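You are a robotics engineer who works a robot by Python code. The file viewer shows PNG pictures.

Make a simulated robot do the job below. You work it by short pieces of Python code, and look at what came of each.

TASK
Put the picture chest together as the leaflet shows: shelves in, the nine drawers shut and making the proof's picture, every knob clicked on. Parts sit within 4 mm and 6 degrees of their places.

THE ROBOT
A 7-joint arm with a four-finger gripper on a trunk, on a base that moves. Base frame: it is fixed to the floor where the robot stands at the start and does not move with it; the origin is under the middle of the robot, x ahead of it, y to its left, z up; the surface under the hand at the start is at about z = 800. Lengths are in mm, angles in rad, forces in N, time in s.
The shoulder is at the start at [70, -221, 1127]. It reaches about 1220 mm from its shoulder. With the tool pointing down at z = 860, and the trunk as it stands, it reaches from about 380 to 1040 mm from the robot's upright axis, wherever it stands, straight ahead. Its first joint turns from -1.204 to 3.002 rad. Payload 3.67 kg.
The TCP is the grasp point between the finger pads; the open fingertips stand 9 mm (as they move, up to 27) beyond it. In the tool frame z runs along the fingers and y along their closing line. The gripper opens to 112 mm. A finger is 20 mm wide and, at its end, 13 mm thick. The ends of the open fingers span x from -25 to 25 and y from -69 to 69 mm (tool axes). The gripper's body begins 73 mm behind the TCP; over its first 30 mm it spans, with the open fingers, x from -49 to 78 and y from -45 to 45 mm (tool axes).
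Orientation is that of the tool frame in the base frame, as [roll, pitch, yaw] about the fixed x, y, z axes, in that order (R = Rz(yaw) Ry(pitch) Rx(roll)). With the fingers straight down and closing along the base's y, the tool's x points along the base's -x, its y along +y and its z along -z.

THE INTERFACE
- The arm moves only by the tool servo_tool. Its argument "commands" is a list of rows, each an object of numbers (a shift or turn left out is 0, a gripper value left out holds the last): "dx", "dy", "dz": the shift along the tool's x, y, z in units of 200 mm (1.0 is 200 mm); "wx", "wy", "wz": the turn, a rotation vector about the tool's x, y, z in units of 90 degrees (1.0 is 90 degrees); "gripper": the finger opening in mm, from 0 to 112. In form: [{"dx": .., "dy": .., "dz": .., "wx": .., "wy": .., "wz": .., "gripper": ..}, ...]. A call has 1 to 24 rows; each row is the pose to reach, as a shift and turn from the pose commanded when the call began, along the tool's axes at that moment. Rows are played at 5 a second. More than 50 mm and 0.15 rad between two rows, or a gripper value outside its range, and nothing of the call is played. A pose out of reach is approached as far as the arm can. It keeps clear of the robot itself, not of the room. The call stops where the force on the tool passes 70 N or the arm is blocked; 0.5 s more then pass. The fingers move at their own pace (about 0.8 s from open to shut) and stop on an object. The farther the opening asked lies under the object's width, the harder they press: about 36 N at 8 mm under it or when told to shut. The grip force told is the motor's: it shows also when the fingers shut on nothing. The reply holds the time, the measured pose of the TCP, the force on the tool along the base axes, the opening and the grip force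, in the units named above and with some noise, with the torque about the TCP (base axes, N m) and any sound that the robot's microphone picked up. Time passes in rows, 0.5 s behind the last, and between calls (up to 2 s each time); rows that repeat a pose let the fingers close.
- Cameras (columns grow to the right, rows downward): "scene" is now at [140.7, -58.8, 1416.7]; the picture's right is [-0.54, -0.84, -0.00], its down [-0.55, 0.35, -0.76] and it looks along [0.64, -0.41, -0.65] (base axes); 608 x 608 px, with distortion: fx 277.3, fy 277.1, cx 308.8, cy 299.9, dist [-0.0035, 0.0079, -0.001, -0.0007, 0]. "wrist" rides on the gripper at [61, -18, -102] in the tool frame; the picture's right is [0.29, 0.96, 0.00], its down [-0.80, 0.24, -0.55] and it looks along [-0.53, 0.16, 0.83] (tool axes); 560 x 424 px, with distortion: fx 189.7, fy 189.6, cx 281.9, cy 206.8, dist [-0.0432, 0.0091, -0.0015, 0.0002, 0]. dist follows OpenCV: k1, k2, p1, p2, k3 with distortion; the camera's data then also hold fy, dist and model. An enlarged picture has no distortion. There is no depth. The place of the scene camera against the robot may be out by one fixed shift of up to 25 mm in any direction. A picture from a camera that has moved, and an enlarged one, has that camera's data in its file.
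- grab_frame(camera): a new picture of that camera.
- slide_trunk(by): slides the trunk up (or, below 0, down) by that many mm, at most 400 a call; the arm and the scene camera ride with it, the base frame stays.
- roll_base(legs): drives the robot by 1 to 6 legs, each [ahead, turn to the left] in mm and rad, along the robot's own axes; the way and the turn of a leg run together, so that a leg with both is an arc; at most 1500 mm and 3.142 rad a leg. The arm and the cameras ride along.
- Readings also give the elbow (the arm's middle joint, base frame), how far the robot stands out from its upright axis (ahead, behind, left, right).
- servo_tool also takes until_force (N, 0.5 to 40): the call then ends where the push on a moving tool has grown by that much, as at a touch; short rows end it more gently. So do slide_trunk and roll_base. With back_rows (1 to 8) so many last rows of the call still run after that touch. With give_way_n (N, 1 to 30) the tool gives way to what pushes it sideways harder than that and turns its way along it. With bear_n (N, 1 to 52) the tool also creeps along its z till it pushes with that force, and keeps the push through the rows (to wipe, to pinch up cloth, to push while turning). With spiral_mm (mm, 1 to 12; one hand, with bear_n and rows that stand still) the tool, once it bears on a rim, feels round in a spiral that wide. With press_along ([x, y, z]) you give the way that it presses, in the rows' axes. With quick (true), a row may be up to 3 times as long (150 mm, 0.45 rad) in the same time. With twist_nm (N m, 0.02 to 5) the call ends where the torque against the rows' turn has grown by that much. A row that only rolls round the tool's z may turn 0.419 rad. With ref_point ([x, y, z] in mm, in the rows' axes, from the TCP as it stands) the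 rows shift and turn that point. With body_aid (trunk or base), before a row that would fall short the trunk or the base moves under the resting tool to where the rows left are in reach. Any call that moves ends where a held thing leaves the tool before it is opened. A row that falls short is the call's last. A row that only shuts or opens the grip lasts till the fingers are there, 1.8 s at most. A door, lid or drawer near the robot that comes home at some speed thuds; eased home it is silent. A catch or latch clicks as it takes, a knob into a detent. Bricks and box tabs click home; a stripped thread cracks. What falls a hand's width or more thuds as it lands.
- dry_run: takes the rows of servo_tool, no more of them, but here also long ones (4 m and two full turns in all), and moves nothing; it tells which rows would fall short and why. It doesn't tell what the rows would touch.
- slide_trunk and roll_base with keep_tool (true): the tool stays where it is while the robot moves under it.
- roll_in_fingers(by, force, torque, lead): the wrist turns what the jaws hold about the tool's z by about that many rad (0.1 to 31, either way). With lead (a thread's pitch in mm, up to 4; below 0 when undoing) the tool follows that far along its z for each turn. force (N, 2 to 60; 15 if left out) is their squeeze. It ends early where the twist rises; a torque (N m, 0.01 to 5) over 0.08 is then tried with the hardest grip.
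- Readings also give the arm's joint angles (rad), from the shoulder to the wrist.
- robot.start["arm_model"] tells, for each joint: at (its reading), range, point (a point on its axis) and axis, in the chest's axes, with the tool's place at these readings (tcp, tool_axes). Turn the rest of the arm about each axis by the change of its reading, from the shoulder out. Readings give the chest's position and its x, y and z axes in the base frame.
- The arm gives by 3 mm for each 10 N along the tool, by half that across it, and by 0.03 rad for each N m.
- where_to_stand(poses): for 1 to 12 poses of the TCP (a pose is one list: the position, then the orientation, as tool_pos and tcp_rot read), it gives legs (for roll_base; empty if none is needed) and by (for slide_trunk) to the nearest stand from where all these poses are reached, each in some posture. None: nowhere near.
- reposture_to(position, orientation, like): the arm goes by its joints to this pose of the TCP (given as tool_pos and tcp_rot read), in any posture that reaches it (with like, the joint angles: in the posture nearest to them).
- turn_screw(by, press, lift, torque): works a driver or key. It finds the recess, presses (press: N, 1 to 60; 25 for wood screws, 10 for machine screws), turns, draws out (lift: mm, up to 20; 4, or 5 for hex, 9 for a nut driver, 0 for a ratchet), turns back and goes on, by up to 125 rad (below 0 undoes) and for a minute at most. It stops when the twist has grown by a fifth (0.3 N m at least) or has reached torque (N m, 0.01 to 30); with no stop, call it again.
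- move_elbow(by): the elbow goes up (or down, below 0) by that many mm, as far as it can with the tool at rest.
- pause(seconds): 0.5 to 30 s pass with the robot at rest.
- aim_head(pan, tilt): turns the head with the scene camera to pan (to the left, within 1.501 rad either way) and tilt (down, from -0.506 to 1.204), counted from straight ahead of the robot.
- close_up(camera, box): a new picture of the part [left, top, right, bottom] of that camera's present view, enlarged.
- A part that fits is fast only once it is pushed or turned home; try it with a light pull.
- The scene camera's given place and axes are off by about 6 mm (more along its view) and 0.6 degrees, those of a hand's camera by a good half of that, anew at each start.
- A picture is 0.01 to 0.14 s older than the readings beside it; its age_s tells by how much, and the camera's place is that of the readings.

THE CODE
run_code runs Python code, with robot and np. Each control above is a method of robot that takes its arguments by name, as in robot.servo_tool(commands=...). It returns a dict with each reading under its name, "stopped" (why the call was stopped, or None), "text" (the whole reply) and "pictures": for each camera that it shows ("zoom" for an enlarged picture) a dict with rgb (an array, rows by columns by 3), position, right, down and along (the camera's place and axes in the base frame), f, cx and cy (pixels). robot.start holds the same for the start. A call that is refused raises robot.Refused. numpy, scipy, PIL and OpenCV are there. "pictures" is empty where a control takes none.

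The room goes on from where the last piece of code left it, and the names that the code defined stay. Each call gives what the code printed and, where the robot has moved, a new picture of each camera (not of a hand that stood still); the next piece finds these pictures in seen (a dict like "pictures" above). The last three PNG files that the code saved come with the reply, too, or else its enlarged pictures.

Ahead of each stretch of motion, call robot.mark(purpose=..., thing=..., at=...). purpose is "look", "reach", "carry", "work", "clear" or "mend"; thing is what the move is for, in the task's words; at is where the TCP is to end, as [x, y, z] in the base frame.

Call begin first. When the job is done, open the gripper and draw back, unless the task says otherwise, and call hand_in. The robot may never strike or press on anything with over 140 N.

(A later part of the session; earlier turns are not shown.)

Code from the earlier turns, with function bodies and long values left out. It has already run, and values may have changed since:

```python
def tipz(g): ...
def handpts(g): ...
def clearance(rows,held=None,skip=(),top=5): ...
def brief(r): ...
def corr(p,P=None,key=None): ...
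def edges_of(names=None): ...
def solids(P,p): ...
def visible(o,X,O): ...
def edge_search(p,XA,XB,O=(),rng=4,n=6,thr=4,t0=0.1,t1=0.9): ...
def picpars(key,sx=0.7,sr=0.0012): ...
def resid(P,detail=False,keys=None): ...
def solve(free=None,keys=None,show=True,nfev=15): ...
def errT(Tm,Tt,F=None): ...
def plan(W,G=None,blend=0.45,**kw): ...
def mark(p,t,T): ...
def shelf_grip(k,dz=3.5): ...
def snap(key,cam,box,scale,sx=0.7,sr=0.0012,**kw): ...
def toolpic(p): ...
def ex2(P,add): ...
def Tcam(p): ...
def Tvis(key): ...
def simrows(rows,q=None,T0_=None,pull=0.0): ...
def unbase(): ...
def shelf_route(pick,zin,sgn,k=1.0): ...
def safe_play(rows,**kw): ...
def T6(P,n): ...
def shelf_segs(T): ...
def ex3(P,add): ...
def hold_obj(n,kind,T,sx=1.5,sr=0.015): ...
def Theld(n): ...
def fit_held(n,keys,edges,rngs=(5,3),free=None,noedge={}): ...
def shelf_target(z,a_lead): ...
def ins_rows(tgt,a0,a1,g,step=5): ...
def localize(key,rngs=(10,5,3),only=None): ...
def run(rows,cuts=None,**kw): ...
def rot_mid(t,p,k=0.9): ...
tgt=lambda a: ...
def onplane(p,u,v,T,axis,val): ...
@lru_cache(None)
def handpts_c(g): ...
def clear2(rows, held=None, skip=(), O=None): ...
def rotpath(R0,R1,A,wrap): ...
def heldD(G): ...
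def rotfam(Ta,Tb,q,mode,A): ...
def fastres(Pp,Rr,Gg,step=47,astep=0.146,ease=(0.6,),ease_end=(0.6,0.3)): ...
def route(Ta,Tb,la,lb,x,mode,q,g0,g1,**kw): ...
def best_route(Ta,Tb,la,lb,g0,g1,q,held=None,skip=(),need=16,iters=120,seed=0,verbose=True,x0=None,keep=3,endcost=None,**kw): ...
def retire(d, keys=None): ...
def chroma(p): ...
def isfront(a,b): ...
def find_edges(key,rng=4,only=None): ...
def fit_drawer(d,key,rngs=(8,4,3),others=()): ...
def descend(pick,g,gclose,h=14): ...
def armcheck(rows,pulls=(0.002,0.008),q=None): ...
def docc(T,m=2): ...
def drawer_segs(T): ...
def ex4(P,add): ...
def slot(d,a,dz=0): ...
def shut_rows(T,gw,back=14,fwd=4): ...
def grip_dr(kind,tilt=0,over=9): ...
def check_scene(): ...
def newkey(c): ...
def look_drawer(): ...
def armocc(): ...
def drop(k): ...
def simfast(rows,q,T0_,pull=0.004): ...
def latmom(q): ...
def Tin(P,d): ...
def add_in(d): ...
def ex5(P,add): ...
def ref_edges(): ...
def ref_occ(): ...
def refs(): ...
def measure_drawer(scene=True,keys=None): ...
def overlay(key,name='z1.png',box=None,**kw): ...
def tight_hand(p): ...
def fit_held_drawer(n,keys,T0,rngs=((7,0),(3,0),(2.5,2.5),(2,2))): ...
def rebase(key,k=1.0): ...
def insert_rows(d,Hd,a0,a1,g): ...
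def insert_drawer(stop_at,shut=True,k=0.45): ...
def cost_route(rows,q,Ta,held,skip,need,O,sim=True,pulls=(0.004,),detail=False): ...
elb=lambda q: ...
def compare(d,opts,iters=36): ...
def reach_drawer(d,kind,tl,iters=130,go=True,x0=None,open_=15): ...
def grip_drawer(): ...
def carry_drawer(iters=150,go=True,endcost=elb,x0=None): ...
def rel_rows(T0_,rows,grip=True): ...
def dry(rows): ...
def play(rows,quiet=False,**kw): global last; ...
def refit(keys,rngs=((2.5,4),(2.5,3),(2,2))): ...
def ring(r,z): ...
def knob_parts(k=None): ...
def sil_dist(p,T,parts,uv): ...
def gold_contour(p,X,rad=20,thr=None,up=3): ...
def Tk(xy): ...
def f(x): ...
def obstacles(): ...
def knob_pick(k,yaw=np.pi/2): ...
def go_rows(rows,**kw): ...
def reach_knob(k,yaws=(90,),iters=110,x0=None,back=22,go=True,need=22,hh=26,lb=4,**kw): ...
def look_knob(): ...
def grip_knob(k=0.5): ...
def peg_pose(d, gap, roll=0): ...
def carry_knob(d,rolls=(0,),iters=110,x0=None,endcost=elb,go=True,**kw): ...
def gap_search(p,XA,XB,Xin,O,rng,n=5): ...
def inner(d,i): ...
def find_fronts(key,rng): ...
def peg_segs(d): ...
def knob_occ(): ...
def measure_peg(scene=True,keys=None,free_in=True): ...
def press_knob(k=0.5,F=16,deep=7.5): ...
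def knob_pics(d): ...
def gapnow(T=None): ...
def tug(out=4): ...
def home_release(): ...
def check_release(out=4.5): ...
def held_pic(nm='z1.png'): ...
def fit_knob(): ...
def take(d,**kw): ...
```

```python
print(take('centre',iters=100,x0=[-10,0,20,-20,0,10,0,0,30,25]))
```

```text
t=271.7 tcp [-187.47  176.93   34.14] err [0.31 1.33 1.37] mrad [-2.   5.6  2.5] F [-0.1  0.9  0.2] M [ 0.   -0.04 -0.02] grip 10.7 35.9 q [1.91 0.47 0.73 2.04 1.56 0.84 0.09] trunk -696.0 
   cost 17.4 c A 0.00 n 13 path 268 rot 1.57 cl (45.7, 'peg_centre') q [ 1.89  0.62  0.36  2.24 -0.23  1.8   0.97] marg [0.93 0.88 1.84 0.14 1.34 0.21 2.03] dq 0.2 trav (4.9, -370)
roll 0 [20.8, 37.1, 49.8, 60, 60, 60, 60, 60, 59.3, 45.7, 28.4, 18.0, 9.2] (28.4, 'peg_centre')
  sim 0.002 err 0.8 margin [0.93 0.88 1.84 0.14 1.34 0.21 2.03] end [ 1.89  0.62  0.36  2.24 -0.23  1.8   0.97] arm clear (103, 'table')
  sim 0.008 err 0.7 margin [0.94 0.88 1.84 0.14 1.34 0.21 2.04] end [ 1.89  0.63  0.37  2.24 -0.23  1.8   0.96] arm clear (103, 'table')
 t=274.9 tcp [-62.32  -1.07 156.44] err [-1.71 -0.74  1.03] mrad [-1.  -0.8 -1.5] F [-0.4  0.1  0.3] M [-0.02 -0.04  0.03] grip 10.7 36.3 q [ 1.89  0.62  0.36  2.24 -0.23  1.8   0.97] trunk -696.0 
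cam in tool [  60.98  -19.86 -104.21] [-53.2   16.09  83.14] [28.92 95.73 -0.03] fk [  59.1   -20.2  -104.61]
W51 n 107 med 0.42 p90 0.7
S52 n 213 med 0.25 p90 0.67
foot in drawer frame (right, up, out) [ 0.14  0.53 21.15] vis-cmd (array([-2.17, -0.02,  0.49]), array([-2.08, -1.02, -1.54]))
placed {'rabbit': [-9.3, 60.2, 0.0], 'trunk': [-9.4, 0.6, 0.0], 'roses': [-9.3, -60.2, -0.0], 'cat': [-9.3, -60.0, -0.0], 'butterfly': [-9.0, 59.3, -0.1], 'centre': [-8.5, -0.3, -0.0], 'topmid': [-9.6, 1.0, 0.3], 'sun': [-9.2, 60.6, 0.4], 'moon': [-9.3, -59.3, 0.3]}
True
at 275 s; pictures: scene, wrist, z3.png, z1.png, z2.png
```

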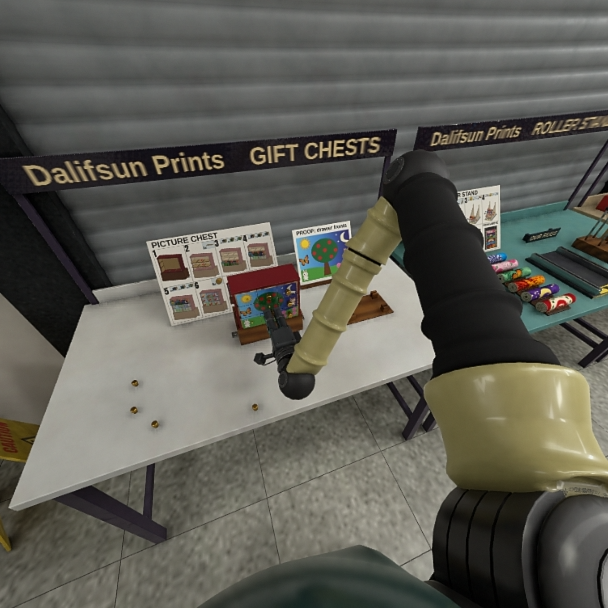

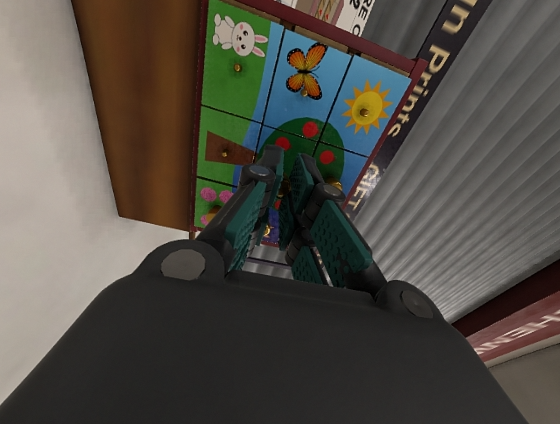

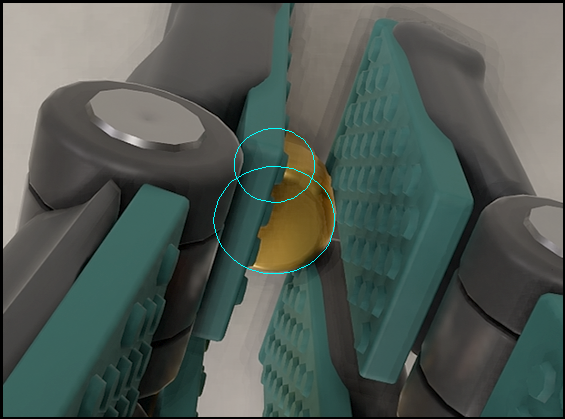

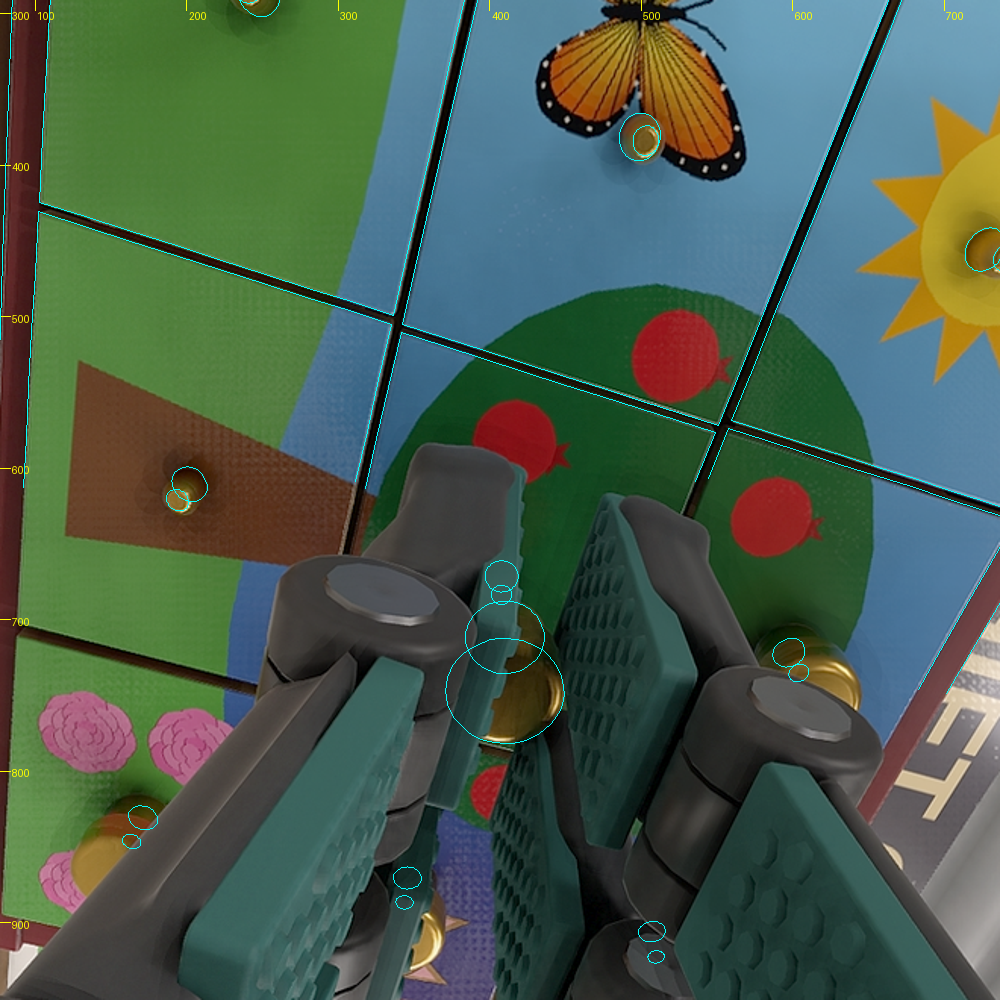

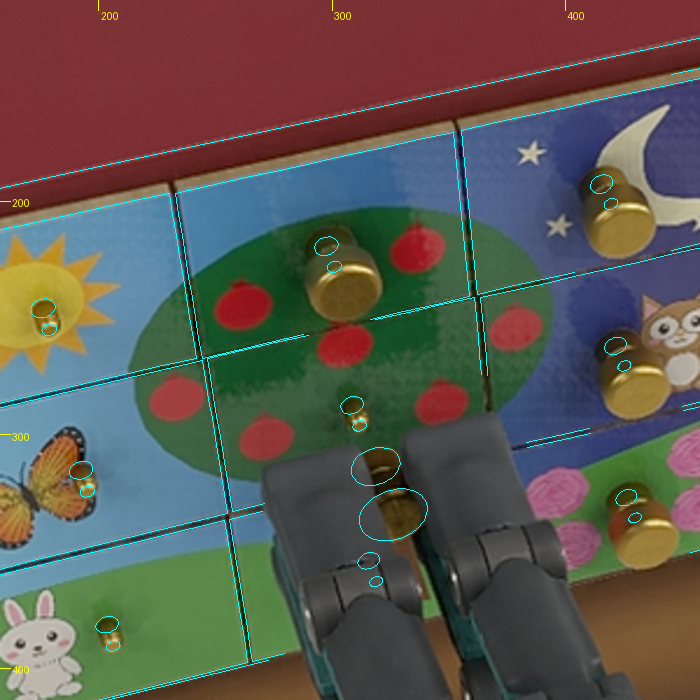

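```python
print(fit_knob())
```

```text
t=277.7 tcp [-40.89   0.44 155.34] err [-6.75  0.72 -0.07] mrad [-1.   1.2 -3.5] F [-4.7 -0.8  1.7] M [-0.    0.03 -0.03] grip 10.7 36.3 q [ 1.9   0.62  0.37  2.2  -0.22  1.75  0.97] trunk -697.0 ['heard: snap', "stopped in row 10: the force on the tool changed by as much as was asked; the commanded pose now lies on the row's line, as far along as the tool got"]
foot by reading [-0.61 -0.11 -0.75]
 t=278.4 tcp [-45.59  -0.93 156.74] err [ 0.54 -0.65  1.33] mrad [-1.  -0.8 -1.5] F [ 0.9 -0.2  1.3] M [-0.01 -0.   -0.02] grip 10.7 35.7 q [ 1.9   0.62  0.37  2.21 -0.22  1.76  0.97] trunk -697.0 
foot by reading [0.7  1.36 3.96] [0.8, -0.5, 1.3] 10.7
 t=279.6 tcp [-41.45  -1.65 155.34] err [-2.81 -1.37 -0.07] mrad [-1.  -0.8 -1.5] F [-1.5  0.6  1.6] M [0.03 0.02 0.  ] grip 10.7 36.5 q [ 1.9   0.62  0.37  2.2  -0.22  1.76  0.97] trunk -697.0 ["stopped in row 4: the force on the tool changed by as much as was asked; the commanded pose now lies on the row's line, as far along as the tool got"]
foot by reading [ 1.41 -0.04 -0.19] cmd [-0.    0.   -0.19] [-1.2, 1.0, 1.6]
 t=280.2 tcp [-40.79  -1.11 156.24] err [ 0.85 -0.83  0.83] mrad [-1.  -0.8 -1.5] F [ 0.2 -0.3 -0.2] M [ 0.01 -0.02 -0.01] grip 26.1 0.1 q [ 1.9   0.62  0.37  2.2  -0.22  1.76  0.97] trunk -697.0 
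True
at 280 s; pictures: scene, wrist, z3.png
```

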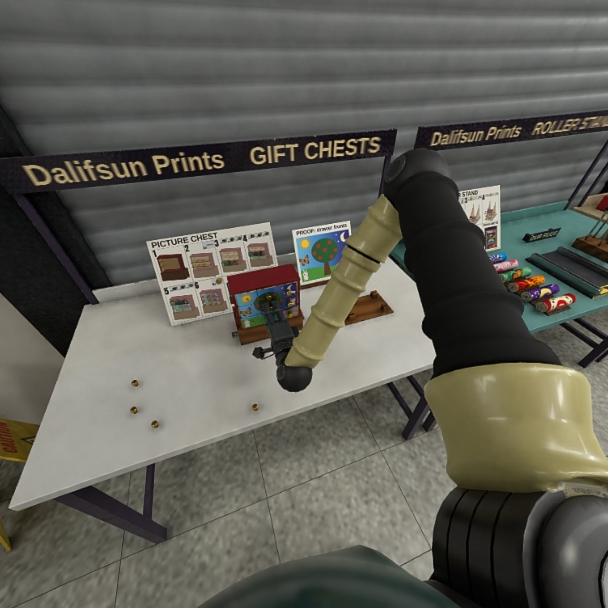

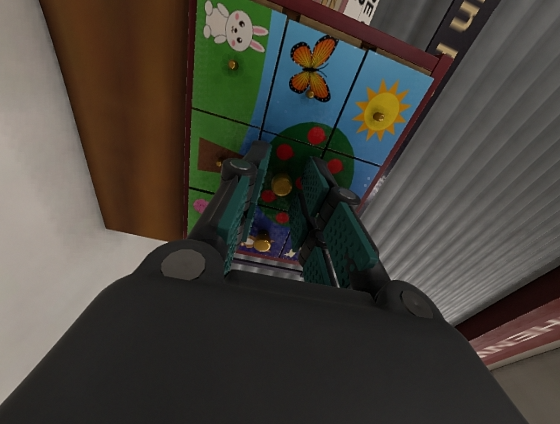

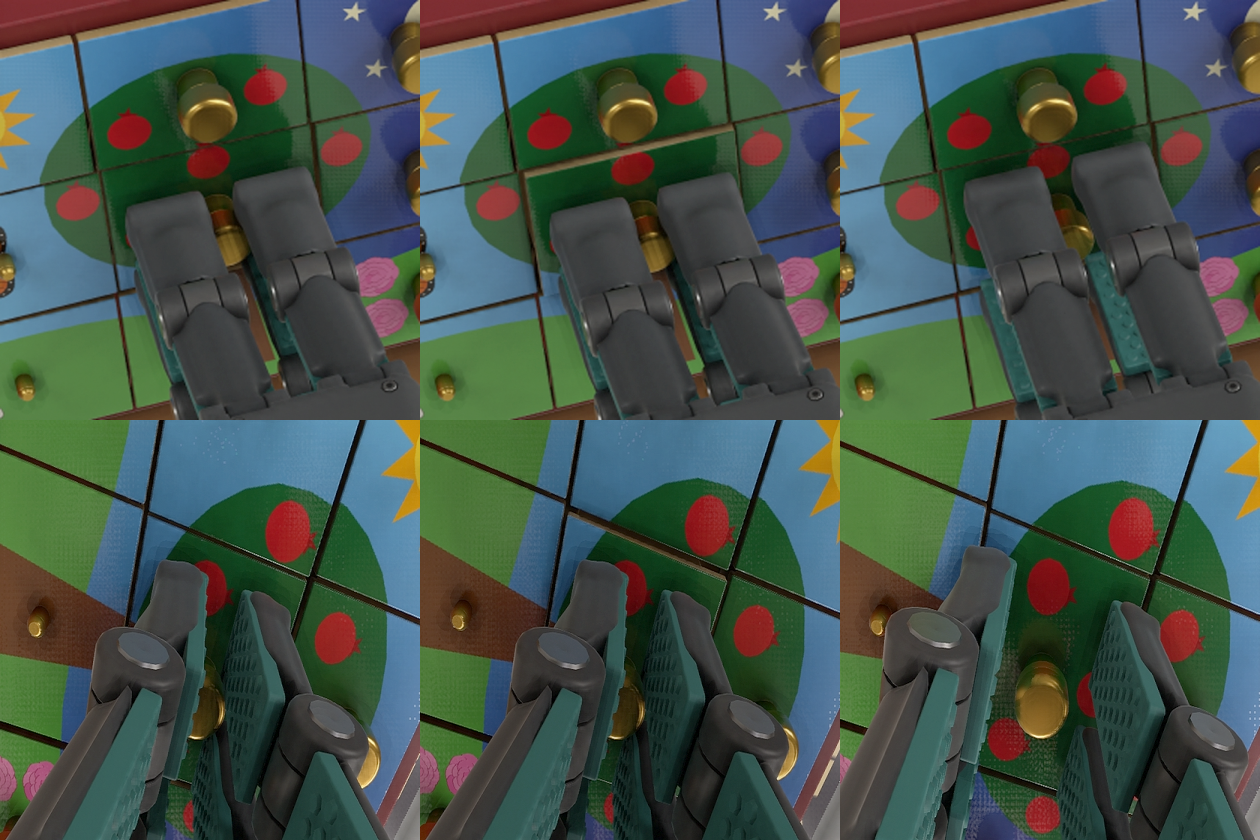

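```python
s=check_scene()
if reach_knob('k5',yaws=(90,),iters=100,x0=[-10,0,10,0,0,20,0,0,25,25]): print(look_knob())
```

```text
scene check {'k0': 'ok', 'k1': 'ok', 'k2': 'ok', 'k5': 'ok'}
   cost 17.1 c A 0.00 n 13 path 258 rot 1.57 cl (40.0, 'k5') q [2.05 0.54 0.58 2.22 1.49 0.76 0.17] marg [0.86 0.94 1.98 0.1  1.38 0.22 2.04] dq 0.21 trav (4.6, -372)
yaw 90 [12.5, 29.0, 42.2, 56.3, 60, 60, 60, 60, 49.2, 40.0, 31.5, 23.8, 16.2] (31.5, 'k5')
  sim 0.002 err 0.7 margin [0.86 0.93 1.99 0.1  1.38 0.22 2.04] end [2.05 0.53 0.58 2.22 1.49 0.75 0.17] arm clear (107, 'table')
  sim 0.008 err 0.7 margin [0.87 0.95 1.98 0.1  1.38 0.22 2.04] end [2.04 0.54 0.59 2.22 1.48 0.77 0.17] arm clear (107, 'table')
 t=283.3 tcp [-239.13  109.98   60.84] err [-2.36  0.99  1.72] mrad [-2.  -4.6 -3.5] F [-0.7 -0.9 -0.5] M [-0.04 -0.01  0.02] grip 29.8 0.1 q [2.06 0.52 0.57 2.23 1.49 0.74 0.18] trunk -697.0 
lean [0.0, -0.0003, 1.0]
knob in tool [ 0.06  2.36 59.51] expected [-0.25  0.8  59.32] rms px 0.42
True
at 283 s; pictures: scene, wrist, z1.png
```

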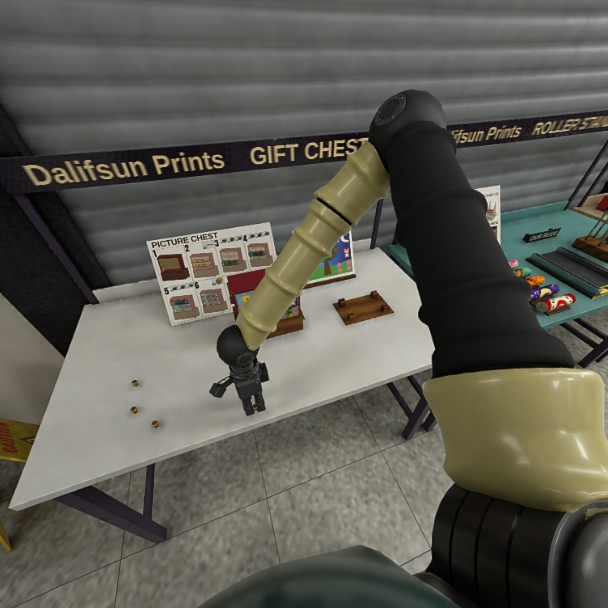

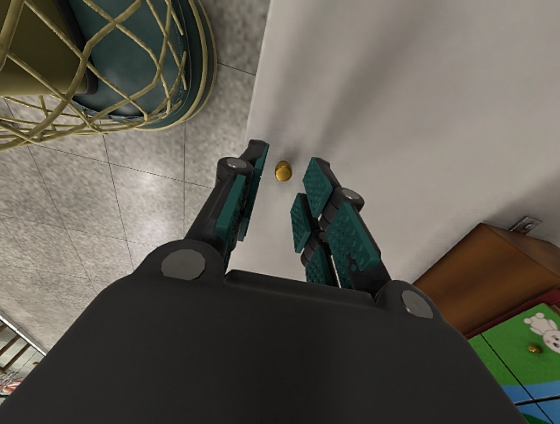

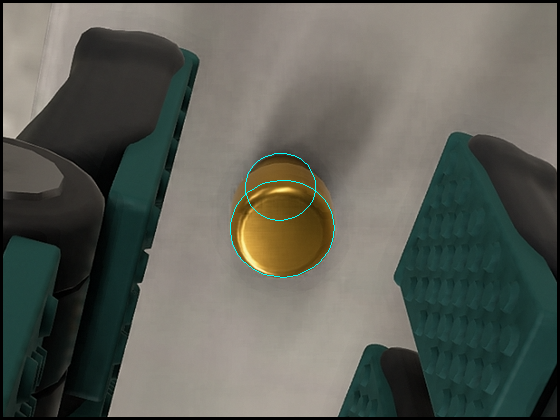

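```python
print(take('trunk',iters=100,x0=[-10,0,20,-20,0,10,0,0,30,25]))
```

```text
t=284.8 tcp [-236.91  109.35   34.14] err [-1.72  0.45  1.32] mrad [-3.  -1.6 -3.5] F [ 0.4 -1.   0. ] M [ 0.01  0.01 -0.03] grip 10.5 36.1 q [2.01 0.51 0.56 2.2  1.44 0.73 0.21] trunk -697.0 
   cost 16.8 c A -0.03 n 13 path 240 rot 1.57 cl (38.1, 'table') q [ 1.81  0.55  0.33  2.17 -0.22  1.84  1.06] marg [0.9  0.91 2.   0.15 1.45 0.17 1.94] dq 0.21 trav (4.6, -356)
roll 0 [20.5, 30.4, 38.1, 46.5, 54.3, 60, 60, 60, 58.2, 42.6, 28.8, 19.0, 10.1] (28.8, 'peg_trunk')
  sim 0.002 err 0.8 margin [0.9  0.91 2.   0.15 1.45 0.17 1.94] end [ 1.81  0.54  0.32  2.17 -0.21  1.84  1.06] arm clear (56, 'table')
  sim 0.008 err 0.8 margin [0.9  0.91 2.   0.15 1.45 0.17 1.95] end [ 1.81  0.55  0.33  2.17 -0.22  1.84  1.05] arm clear (56, 'table')
 t=287.9 tcp [-63.66   1.02 109.04] err [-2.19  0.44  0.66] mrad [-5.   0.2 -2.5] F [-1.  -0.8 -0.2] M [ 0.03 -0.02  0.  ] grip 10.0 35.8 q [ 1.81  0.54  0.33  2.18 -0.21  1.84  1.06] trunk -697.0 
cam in tool [  59.5   -19.52 -103.55] [-53.05  15.94  83.25] [28.68 95.79 -0.06] fk [  59.92  -20.41 -103.64]
W54 n 104 med 0.27 p90 0.67
S55 n 237 med 0.25 p90 0.67
foot in drawer frame (right, up, out) [ 0.42  0.09 21.18] vis-cmd (array([-2.16, -0.35,  0.12]), array([-3.44,  1.29, -0.74]))
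placed {'rabbit': [-9.3, 60.2, 0.0], 'trunk': [-9.3, 0.6, -0.0], 'roses': [-9.4, -60.2, -0.0], 'cat': [-9.3, -60.0, -0.1], 'butterfly': [-9.0, 59.3, -0.0], 'centre': [-8.5, -0.3, -0.0], 'topmid': [-9.5, 0.9, 0.3], 'sun': [-9.3, 60.6, 0.4], 'moon': [-9.3, -59.3, 0.3]}
True
at 288 s; pictures: scene, wrist, z3.png, z1.png, z2.png
```

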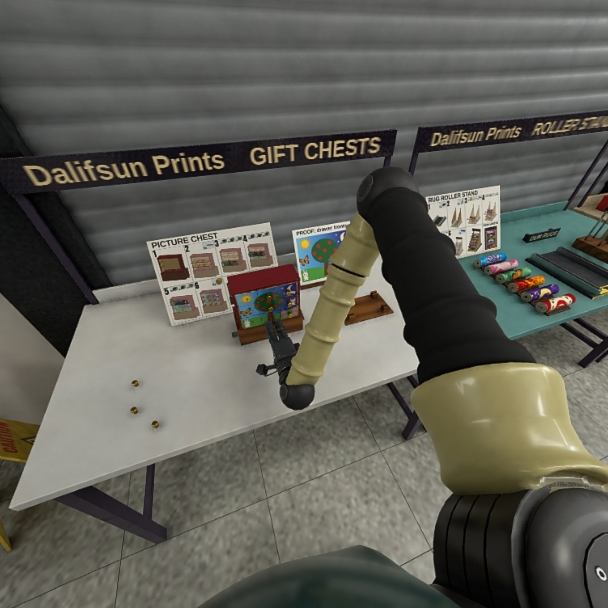

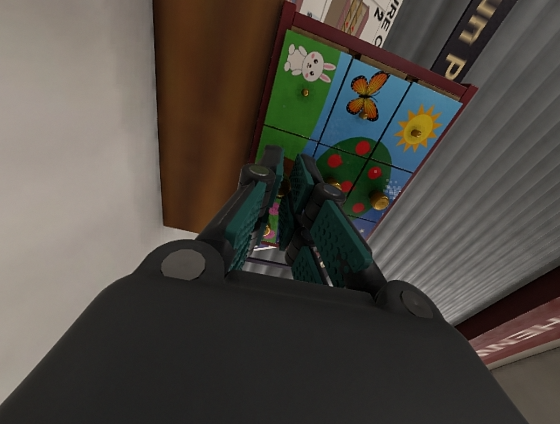

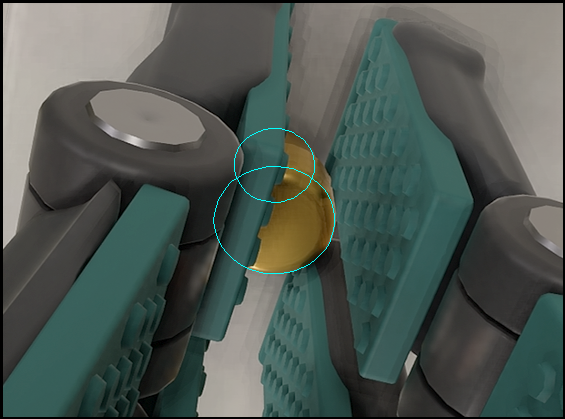

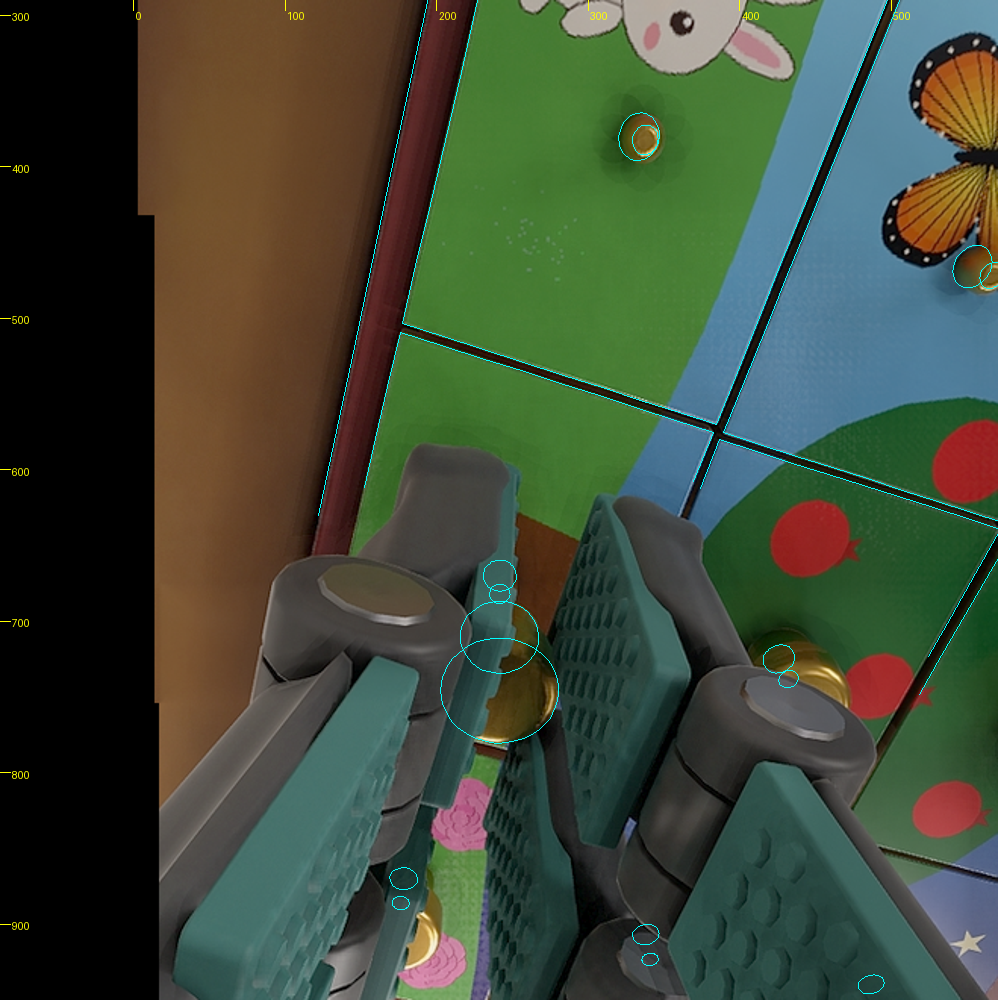

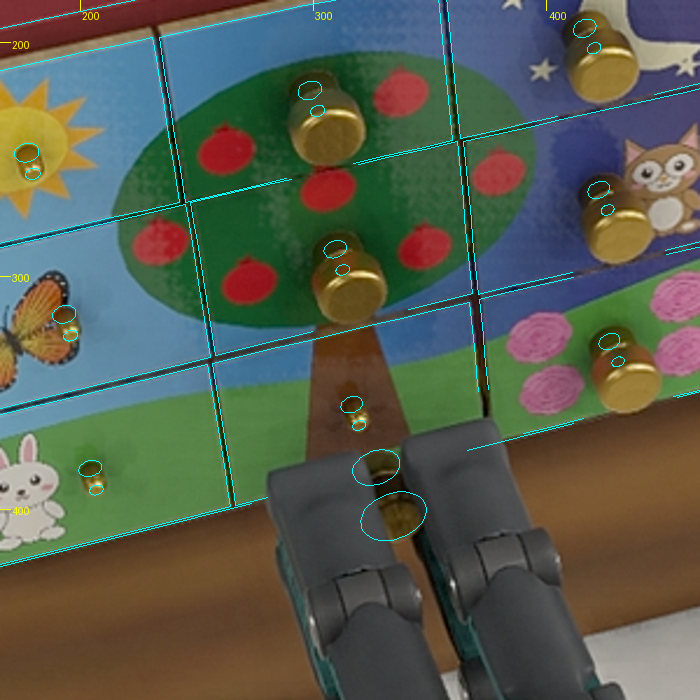

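```python
print(fit_knob())
```

```text
t=290.1 tcp [-41.01   0.19 110.04] err [-6.06 -0.4   1.68] mrad [-4.   3.2  0.5] F [-14.3   0.2   1.8] M [0.05 0.04 0.  ] grip 10.0 36.0 q [ 1.82  0.54  0.33  2.14 -0.2   1.79  1.06] trunk -697.0 ['heard: snap']
foot by reading [ 0.38  1.57 -1.44]
 t=290.9 tcp [-45.95   1.06 109.94] err [1.01 0.47 1.58] mrad [-4.  -0.8 -2.5] F [-1.3  0.6  1.5] M [-0.02 -0.05 -0.01] grip 10.0 36.6 q [ 1.82  0.54  0.33  2.15 -0.2   1.81  1.06] trunk -697.0 
foot by reading [-0.38  1.6   3.49] [-1.0, 1.0, 1.5] 10.0
 t=292.2 tcp [-43.79  -0.01 108.44] err [-4.34 -0.6   0.08] mrad [-4.  -0.8 -2.5] F [-1.5  0.9  1.1] M [0.02 0.02 0.04] grip 10.0 35.7 q [ 1.82  0.54  0.33  2.14 -0.2   1.8   1.06] trunk -698.0 ["stopped in row 4: the force on the tool changed by as much as was asked; the commanded pose now lies on the row's line, as far along as the tool got"]
foot by reading [0.68 0.1  1.34] cmd [0.   0.   1.34] [-1.1, 1.3, 1.1]
 t=292.9 tcp [-43.73   0.44 108.54] err [ 0.06 -0.16  0.18] mrad [-4.  -0.8 -2.5] F [0.3 0.7 0. ] M [ 0.02  0.03 -0.04] grip 25.8 0.1 q [ 1.82  0.54  0.33  2.14 -0.2   1.8   1.06] trunk -698.0 ['mean force: [-0.29, 0.46, 0.26]']
True
at 293 s; pictures: scene, wrist, z3.png
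```

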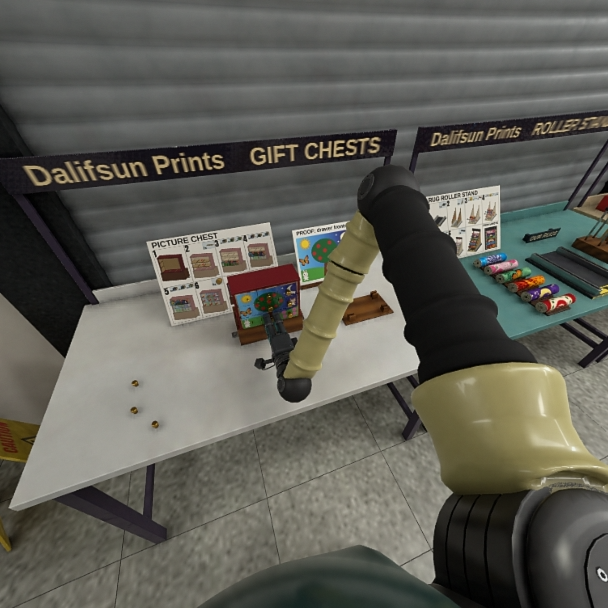

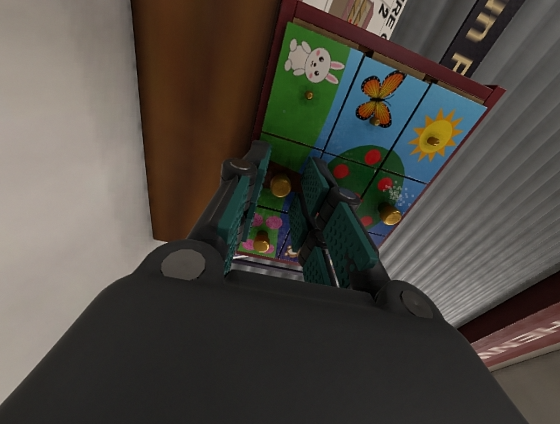

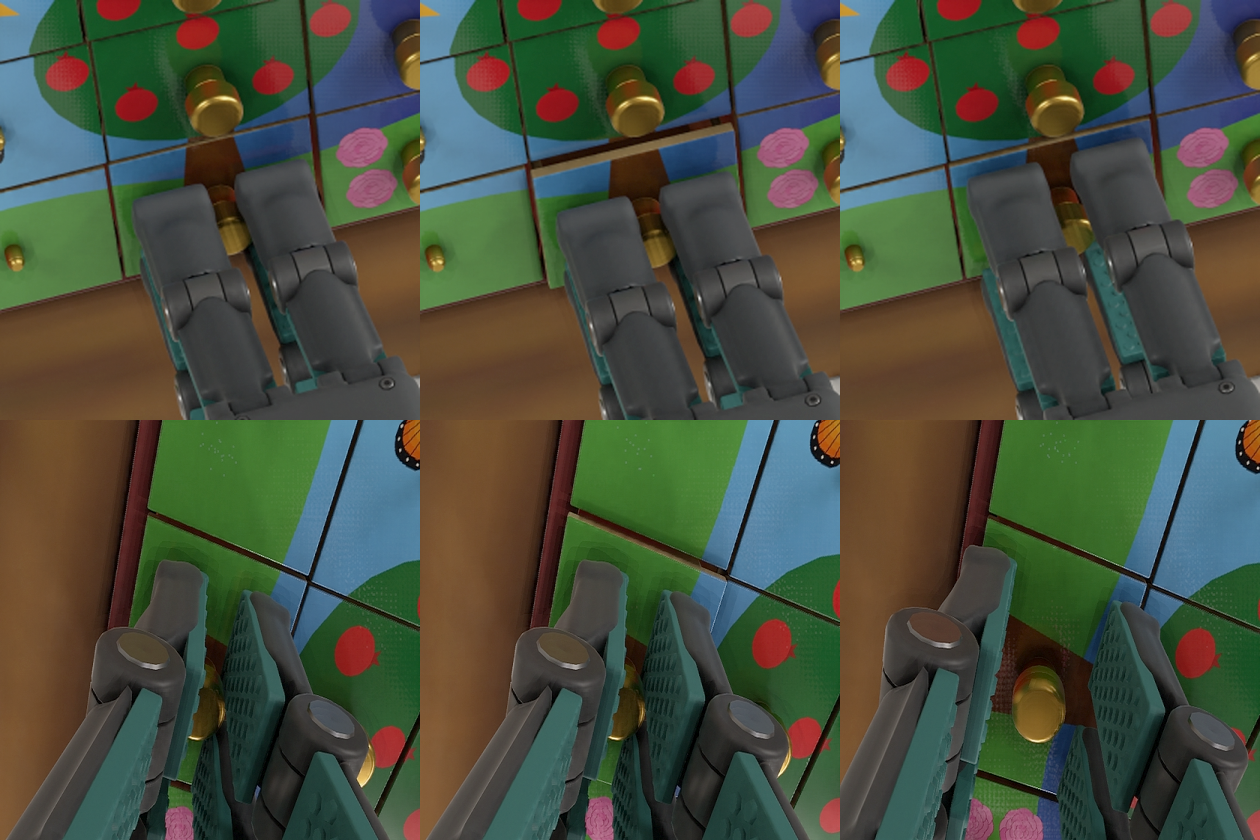

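```python
s=check_scene()
if reach_knob('k2',yaws=(90,),iters=110,x0=[-20,0,10,0,0,20,0,0,25,25]): print(look_knob())
```

```text
scene check {'k0': 'ok', 'k1': 'ok', 'k2': 'ok'}
   cost 20.9 j A 0.31 n 13 path 418 rot 1.59 cl (28.0, 'k2') q [1.74 0.25 1.02 1.8  1.63 1.05 0.15] marg [1.06 0.64 1.54 0.25 1.23 0.17 1.95] dq 0.2 trav (5.4, -353)
yaw 90 [15.5, 27.9, 42.6, 58.0, 60, 56.4, 52.5, 49.3, 46.4, 28.0, 24.3, 21.3, 16.2] (24.3, 'k2')
  sim 0.002 err 0.8 margin [1.06 0.64 1.54 0.25 1.23 0.17 1.95] end [1.74 0.25 1.02 1.8  1.63 1.04 0.15] arm clear (60, 'table')
  sim 0.008 err 0.8 margin [1.06 0.64 1.54 0.25 1.23 0.17 1.95] end [1.74 0.25 1.03 1.8  1.63 1.05 0.15] arm clear (60, 'table')
 t=295.8 tcp [-194.28  364.12   59.44] err [0.35 0.2  0.32] mrad [ 3.  -0.6  4.5] F [-0.5  0.  -0.1] M [ 0.01 -0.01 -0.01] grip 30.1 0.1 q [1.75 0.24 1.02 1.81 1.63 1.04 0.15] trunk -698.0 
lean [0.0003, -0.0004, 1.0]
knob in tool [-0.39  1.12 59.26] expected [-0.25  0.8  59.32] rms px 0.4
True
at 296 s; pictures: scene, wrist, z1.png
```

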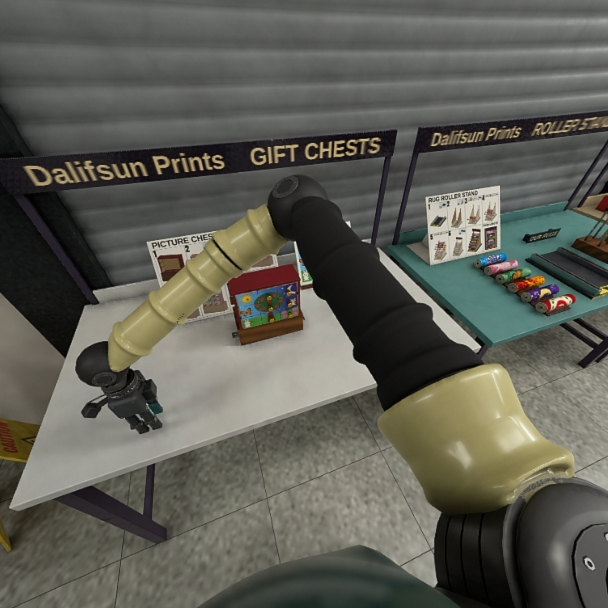

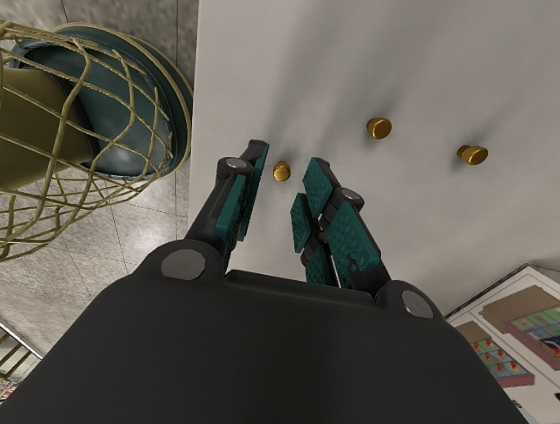

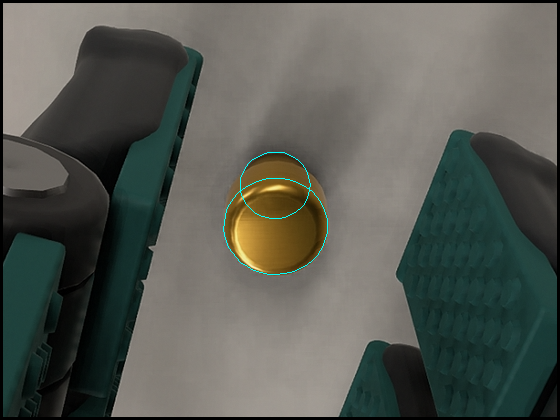

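```python
print(take('rabbit',iters=110,x0=[-20,0,20,-30,0,10,0,0,30,25]))
```

```text
t=297.2 tcp [-194.65  363.36   33.04] err [-0.99 -0.23  0.09] mrad [3.  1.6 4.5] F [0.6 0.4 0.1] M [-0.02  0.   -0.01] grip 10.3 36.1 q [1.72 0.23 1.   1.79 1.61 1.01 0.15] trunk -698.0 
   cost 19.5 c A 0.05 n 13 path 352 rot 1.57 cl (30.1, 'peg_rabbit') q [ 1.74  0.52  0.47  2.15 -0.18  1.86  0.96] marg [1.07 0.66 1.58 0.27 1.28 0.15 2.04] dq 0.2 trav (5.2, -317)
roll 0 [16.7, 22.5, 34.0, 46.7, 57.9, 60, 60, 47.0, 38.3, 28.8, 18.3, 15.6, 10.0] (18.3, 'peg_rabbit')
  sim 0.002 err 0.7 margin [1.07 0.66 1.58 0.27 1.28 0.15 2.04] end [ 1.74  0.52  0.47  2.15 -0.18  1.86  0.96] arm clear (56, 'table')
  sim 0.008 err 0.7 margin [1.07 0.66 1.57 0.27 1.28 0.15 2.05] end [ 1.74  0.52  0.48  2.15 -0.19  1.86  0.95] arm clear (56, 'table')
 t=300.3 tcp [-60.27  59.97 109.74] err [ 1.15 -0.23  1.36] mrad [ 1.  -2.8 -2.5] F [-0.3  0.5  0.1] M [ 0.   -0.03 -0.04] grip 9.8 35.4 q [ 1.74  0.52  0.48  2.15 -0.18  1.86  0.95] trunk -698.0 
cam in tool [  60.39  -19.97 -103.74] [-53.05  16.14  83.21] [28.87 95.74 -0.17] fk [  59.16  -19.95 -103.54]
W57 n 57 med 0.25 p90 0.75
S58 n 195 med 0.25 p90 0.67
foot in drawer frame (right, up, out) [ 0.07  0.09 19.69] vis-cmd (array([-0.62, -0.07, -0.03]), array([ 0.97, -3.03, -0.58]))
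placed {'rabbit': [-9.2, 60.2, -0.0], 'trunk': [-9.3, 0.6, -0.0], 'roses': [-9.3, -60.2, -0.0], 'cat': [-9.3, -60.0, -0.1], 'butterfly': [-8.9, 59.3, -0.0], 'centre': [-8.5, -0.3, -0.0], 'topmid': [-9.5, 0.9, 0.4], 'sun': [-9.3, 60.6, 0.4], 'moon': [-9.3, -59.3, 0.3]}
True
at 300 s; pictures: scene, wrist, z3.png, z1.png, z2.png
```

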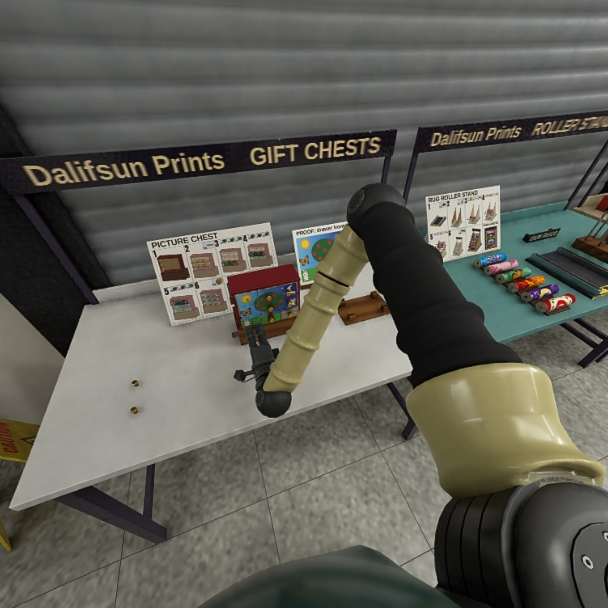

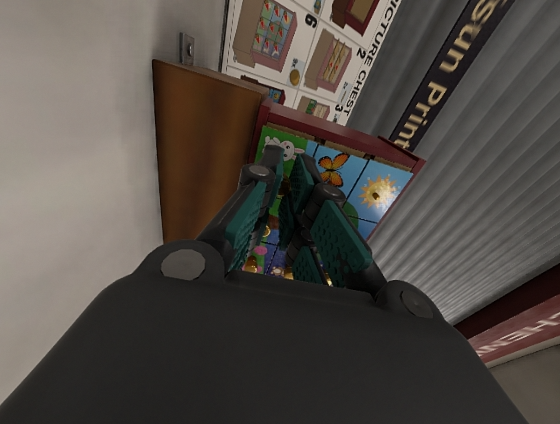

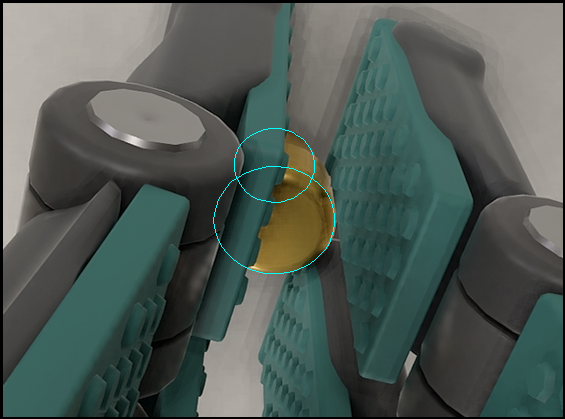

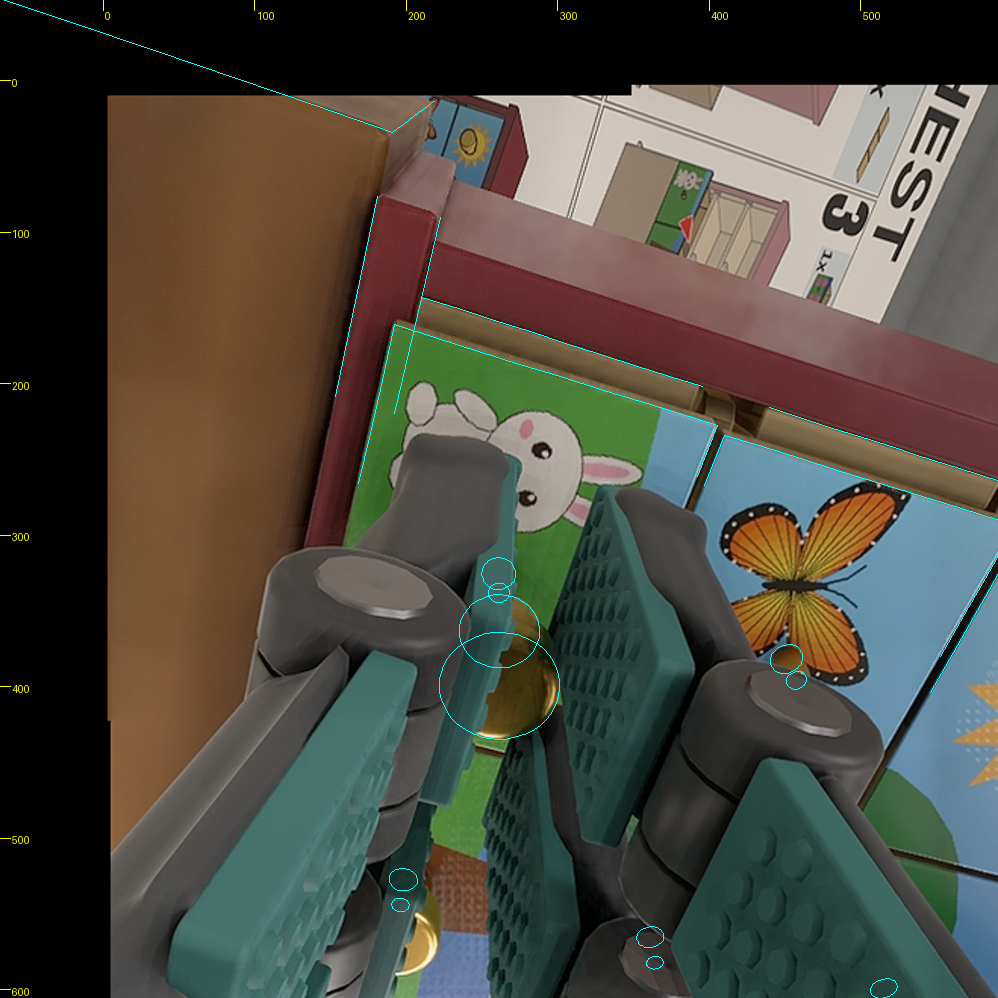

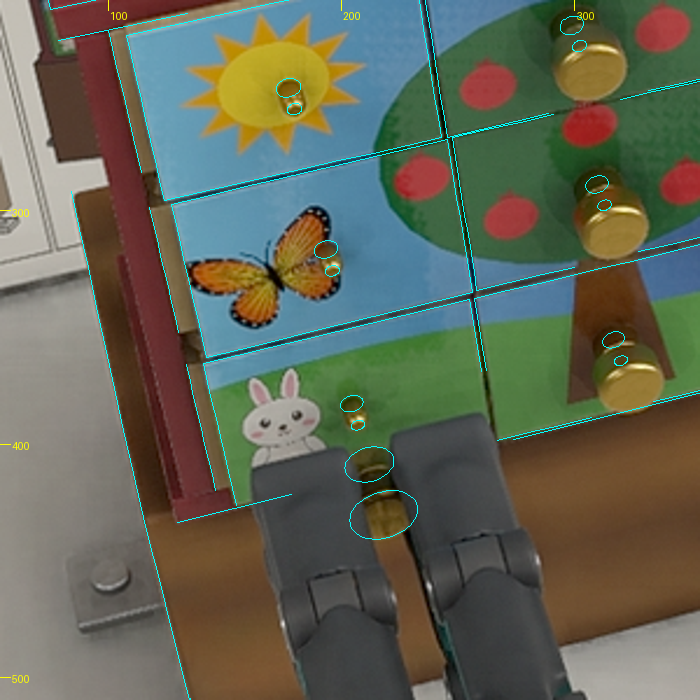

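```python
print(fit_knob())
```

```text
t=303.0 tcp [-42.84  58.34 109.84] err [-8.   -1.88  1.48] mrad [-1.  -0.8  1.5] F [-5.6 -0.5  0.9] M [-0.03 -0.02  0.  ] grip 9.8 35.9 q [ 1.75  0.53  0.48  2.11 -0.18  1.81  0.95] trunk -698.0 ['heard: snap', "stopped in row 10: the force on the tool changed by as much as was asked; the commanded pose now lies on the row's line, as far along as the tool got"]
foot by reading [1.82 1.51 0.5 ]
 t=303.7 tcp [-44.01  59.63 108.54] err [ 2.83 -0.58  0.18] mrad [-1.  -0.8  1.5] F [-0.4  1.   0.8] M [-0.03 -0.02  0.02] grip 9.8 35.6 q [ 1.75  0.53  0.48  2.12 -0.18  1.82  0.95] trunk -698.0 
foot by reading [0.53 0.21 1.67] [0.0, 1.1, 0.8] 9.8
 t=304.8 tcp [-40.81  58.6  110.34] err [-1.47 -1.62  1.98] mrad [-1.   0.2  1.5] F [-0.5  0.  -0.4] M [-0.02  0.03  0.04] grip 9.8 35.9 q [ 1.75  0.53  0.48  2.11 -0.18  1.81  0.95] trunk -698.0 ["stopped in row 3: the force on the tool changed by as much as was asked; the commanded pose now lies on the row's line, as far along as the tool got"]
foot by reading [ 1.57  1.98 -1.52] cmd [ 0.    0.   -1.53] [-0.5, 0.2, -0.4]
 t=305.4 tcp [-43.57  59.57 109.54] err [-1.23 -0.64  1.18] mrad [-1.   0.2  1.5] F [-0.4  0.5 -0.5] M [ 0.03 -0.04  0.  ] grip 26.0 0.1 q [ 1.75  0.53  0.48  2.12 -0.18  1.81  0.95] trunk -698.0 
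True
at 305 s; pictures: scene, wrist, z3.png
```

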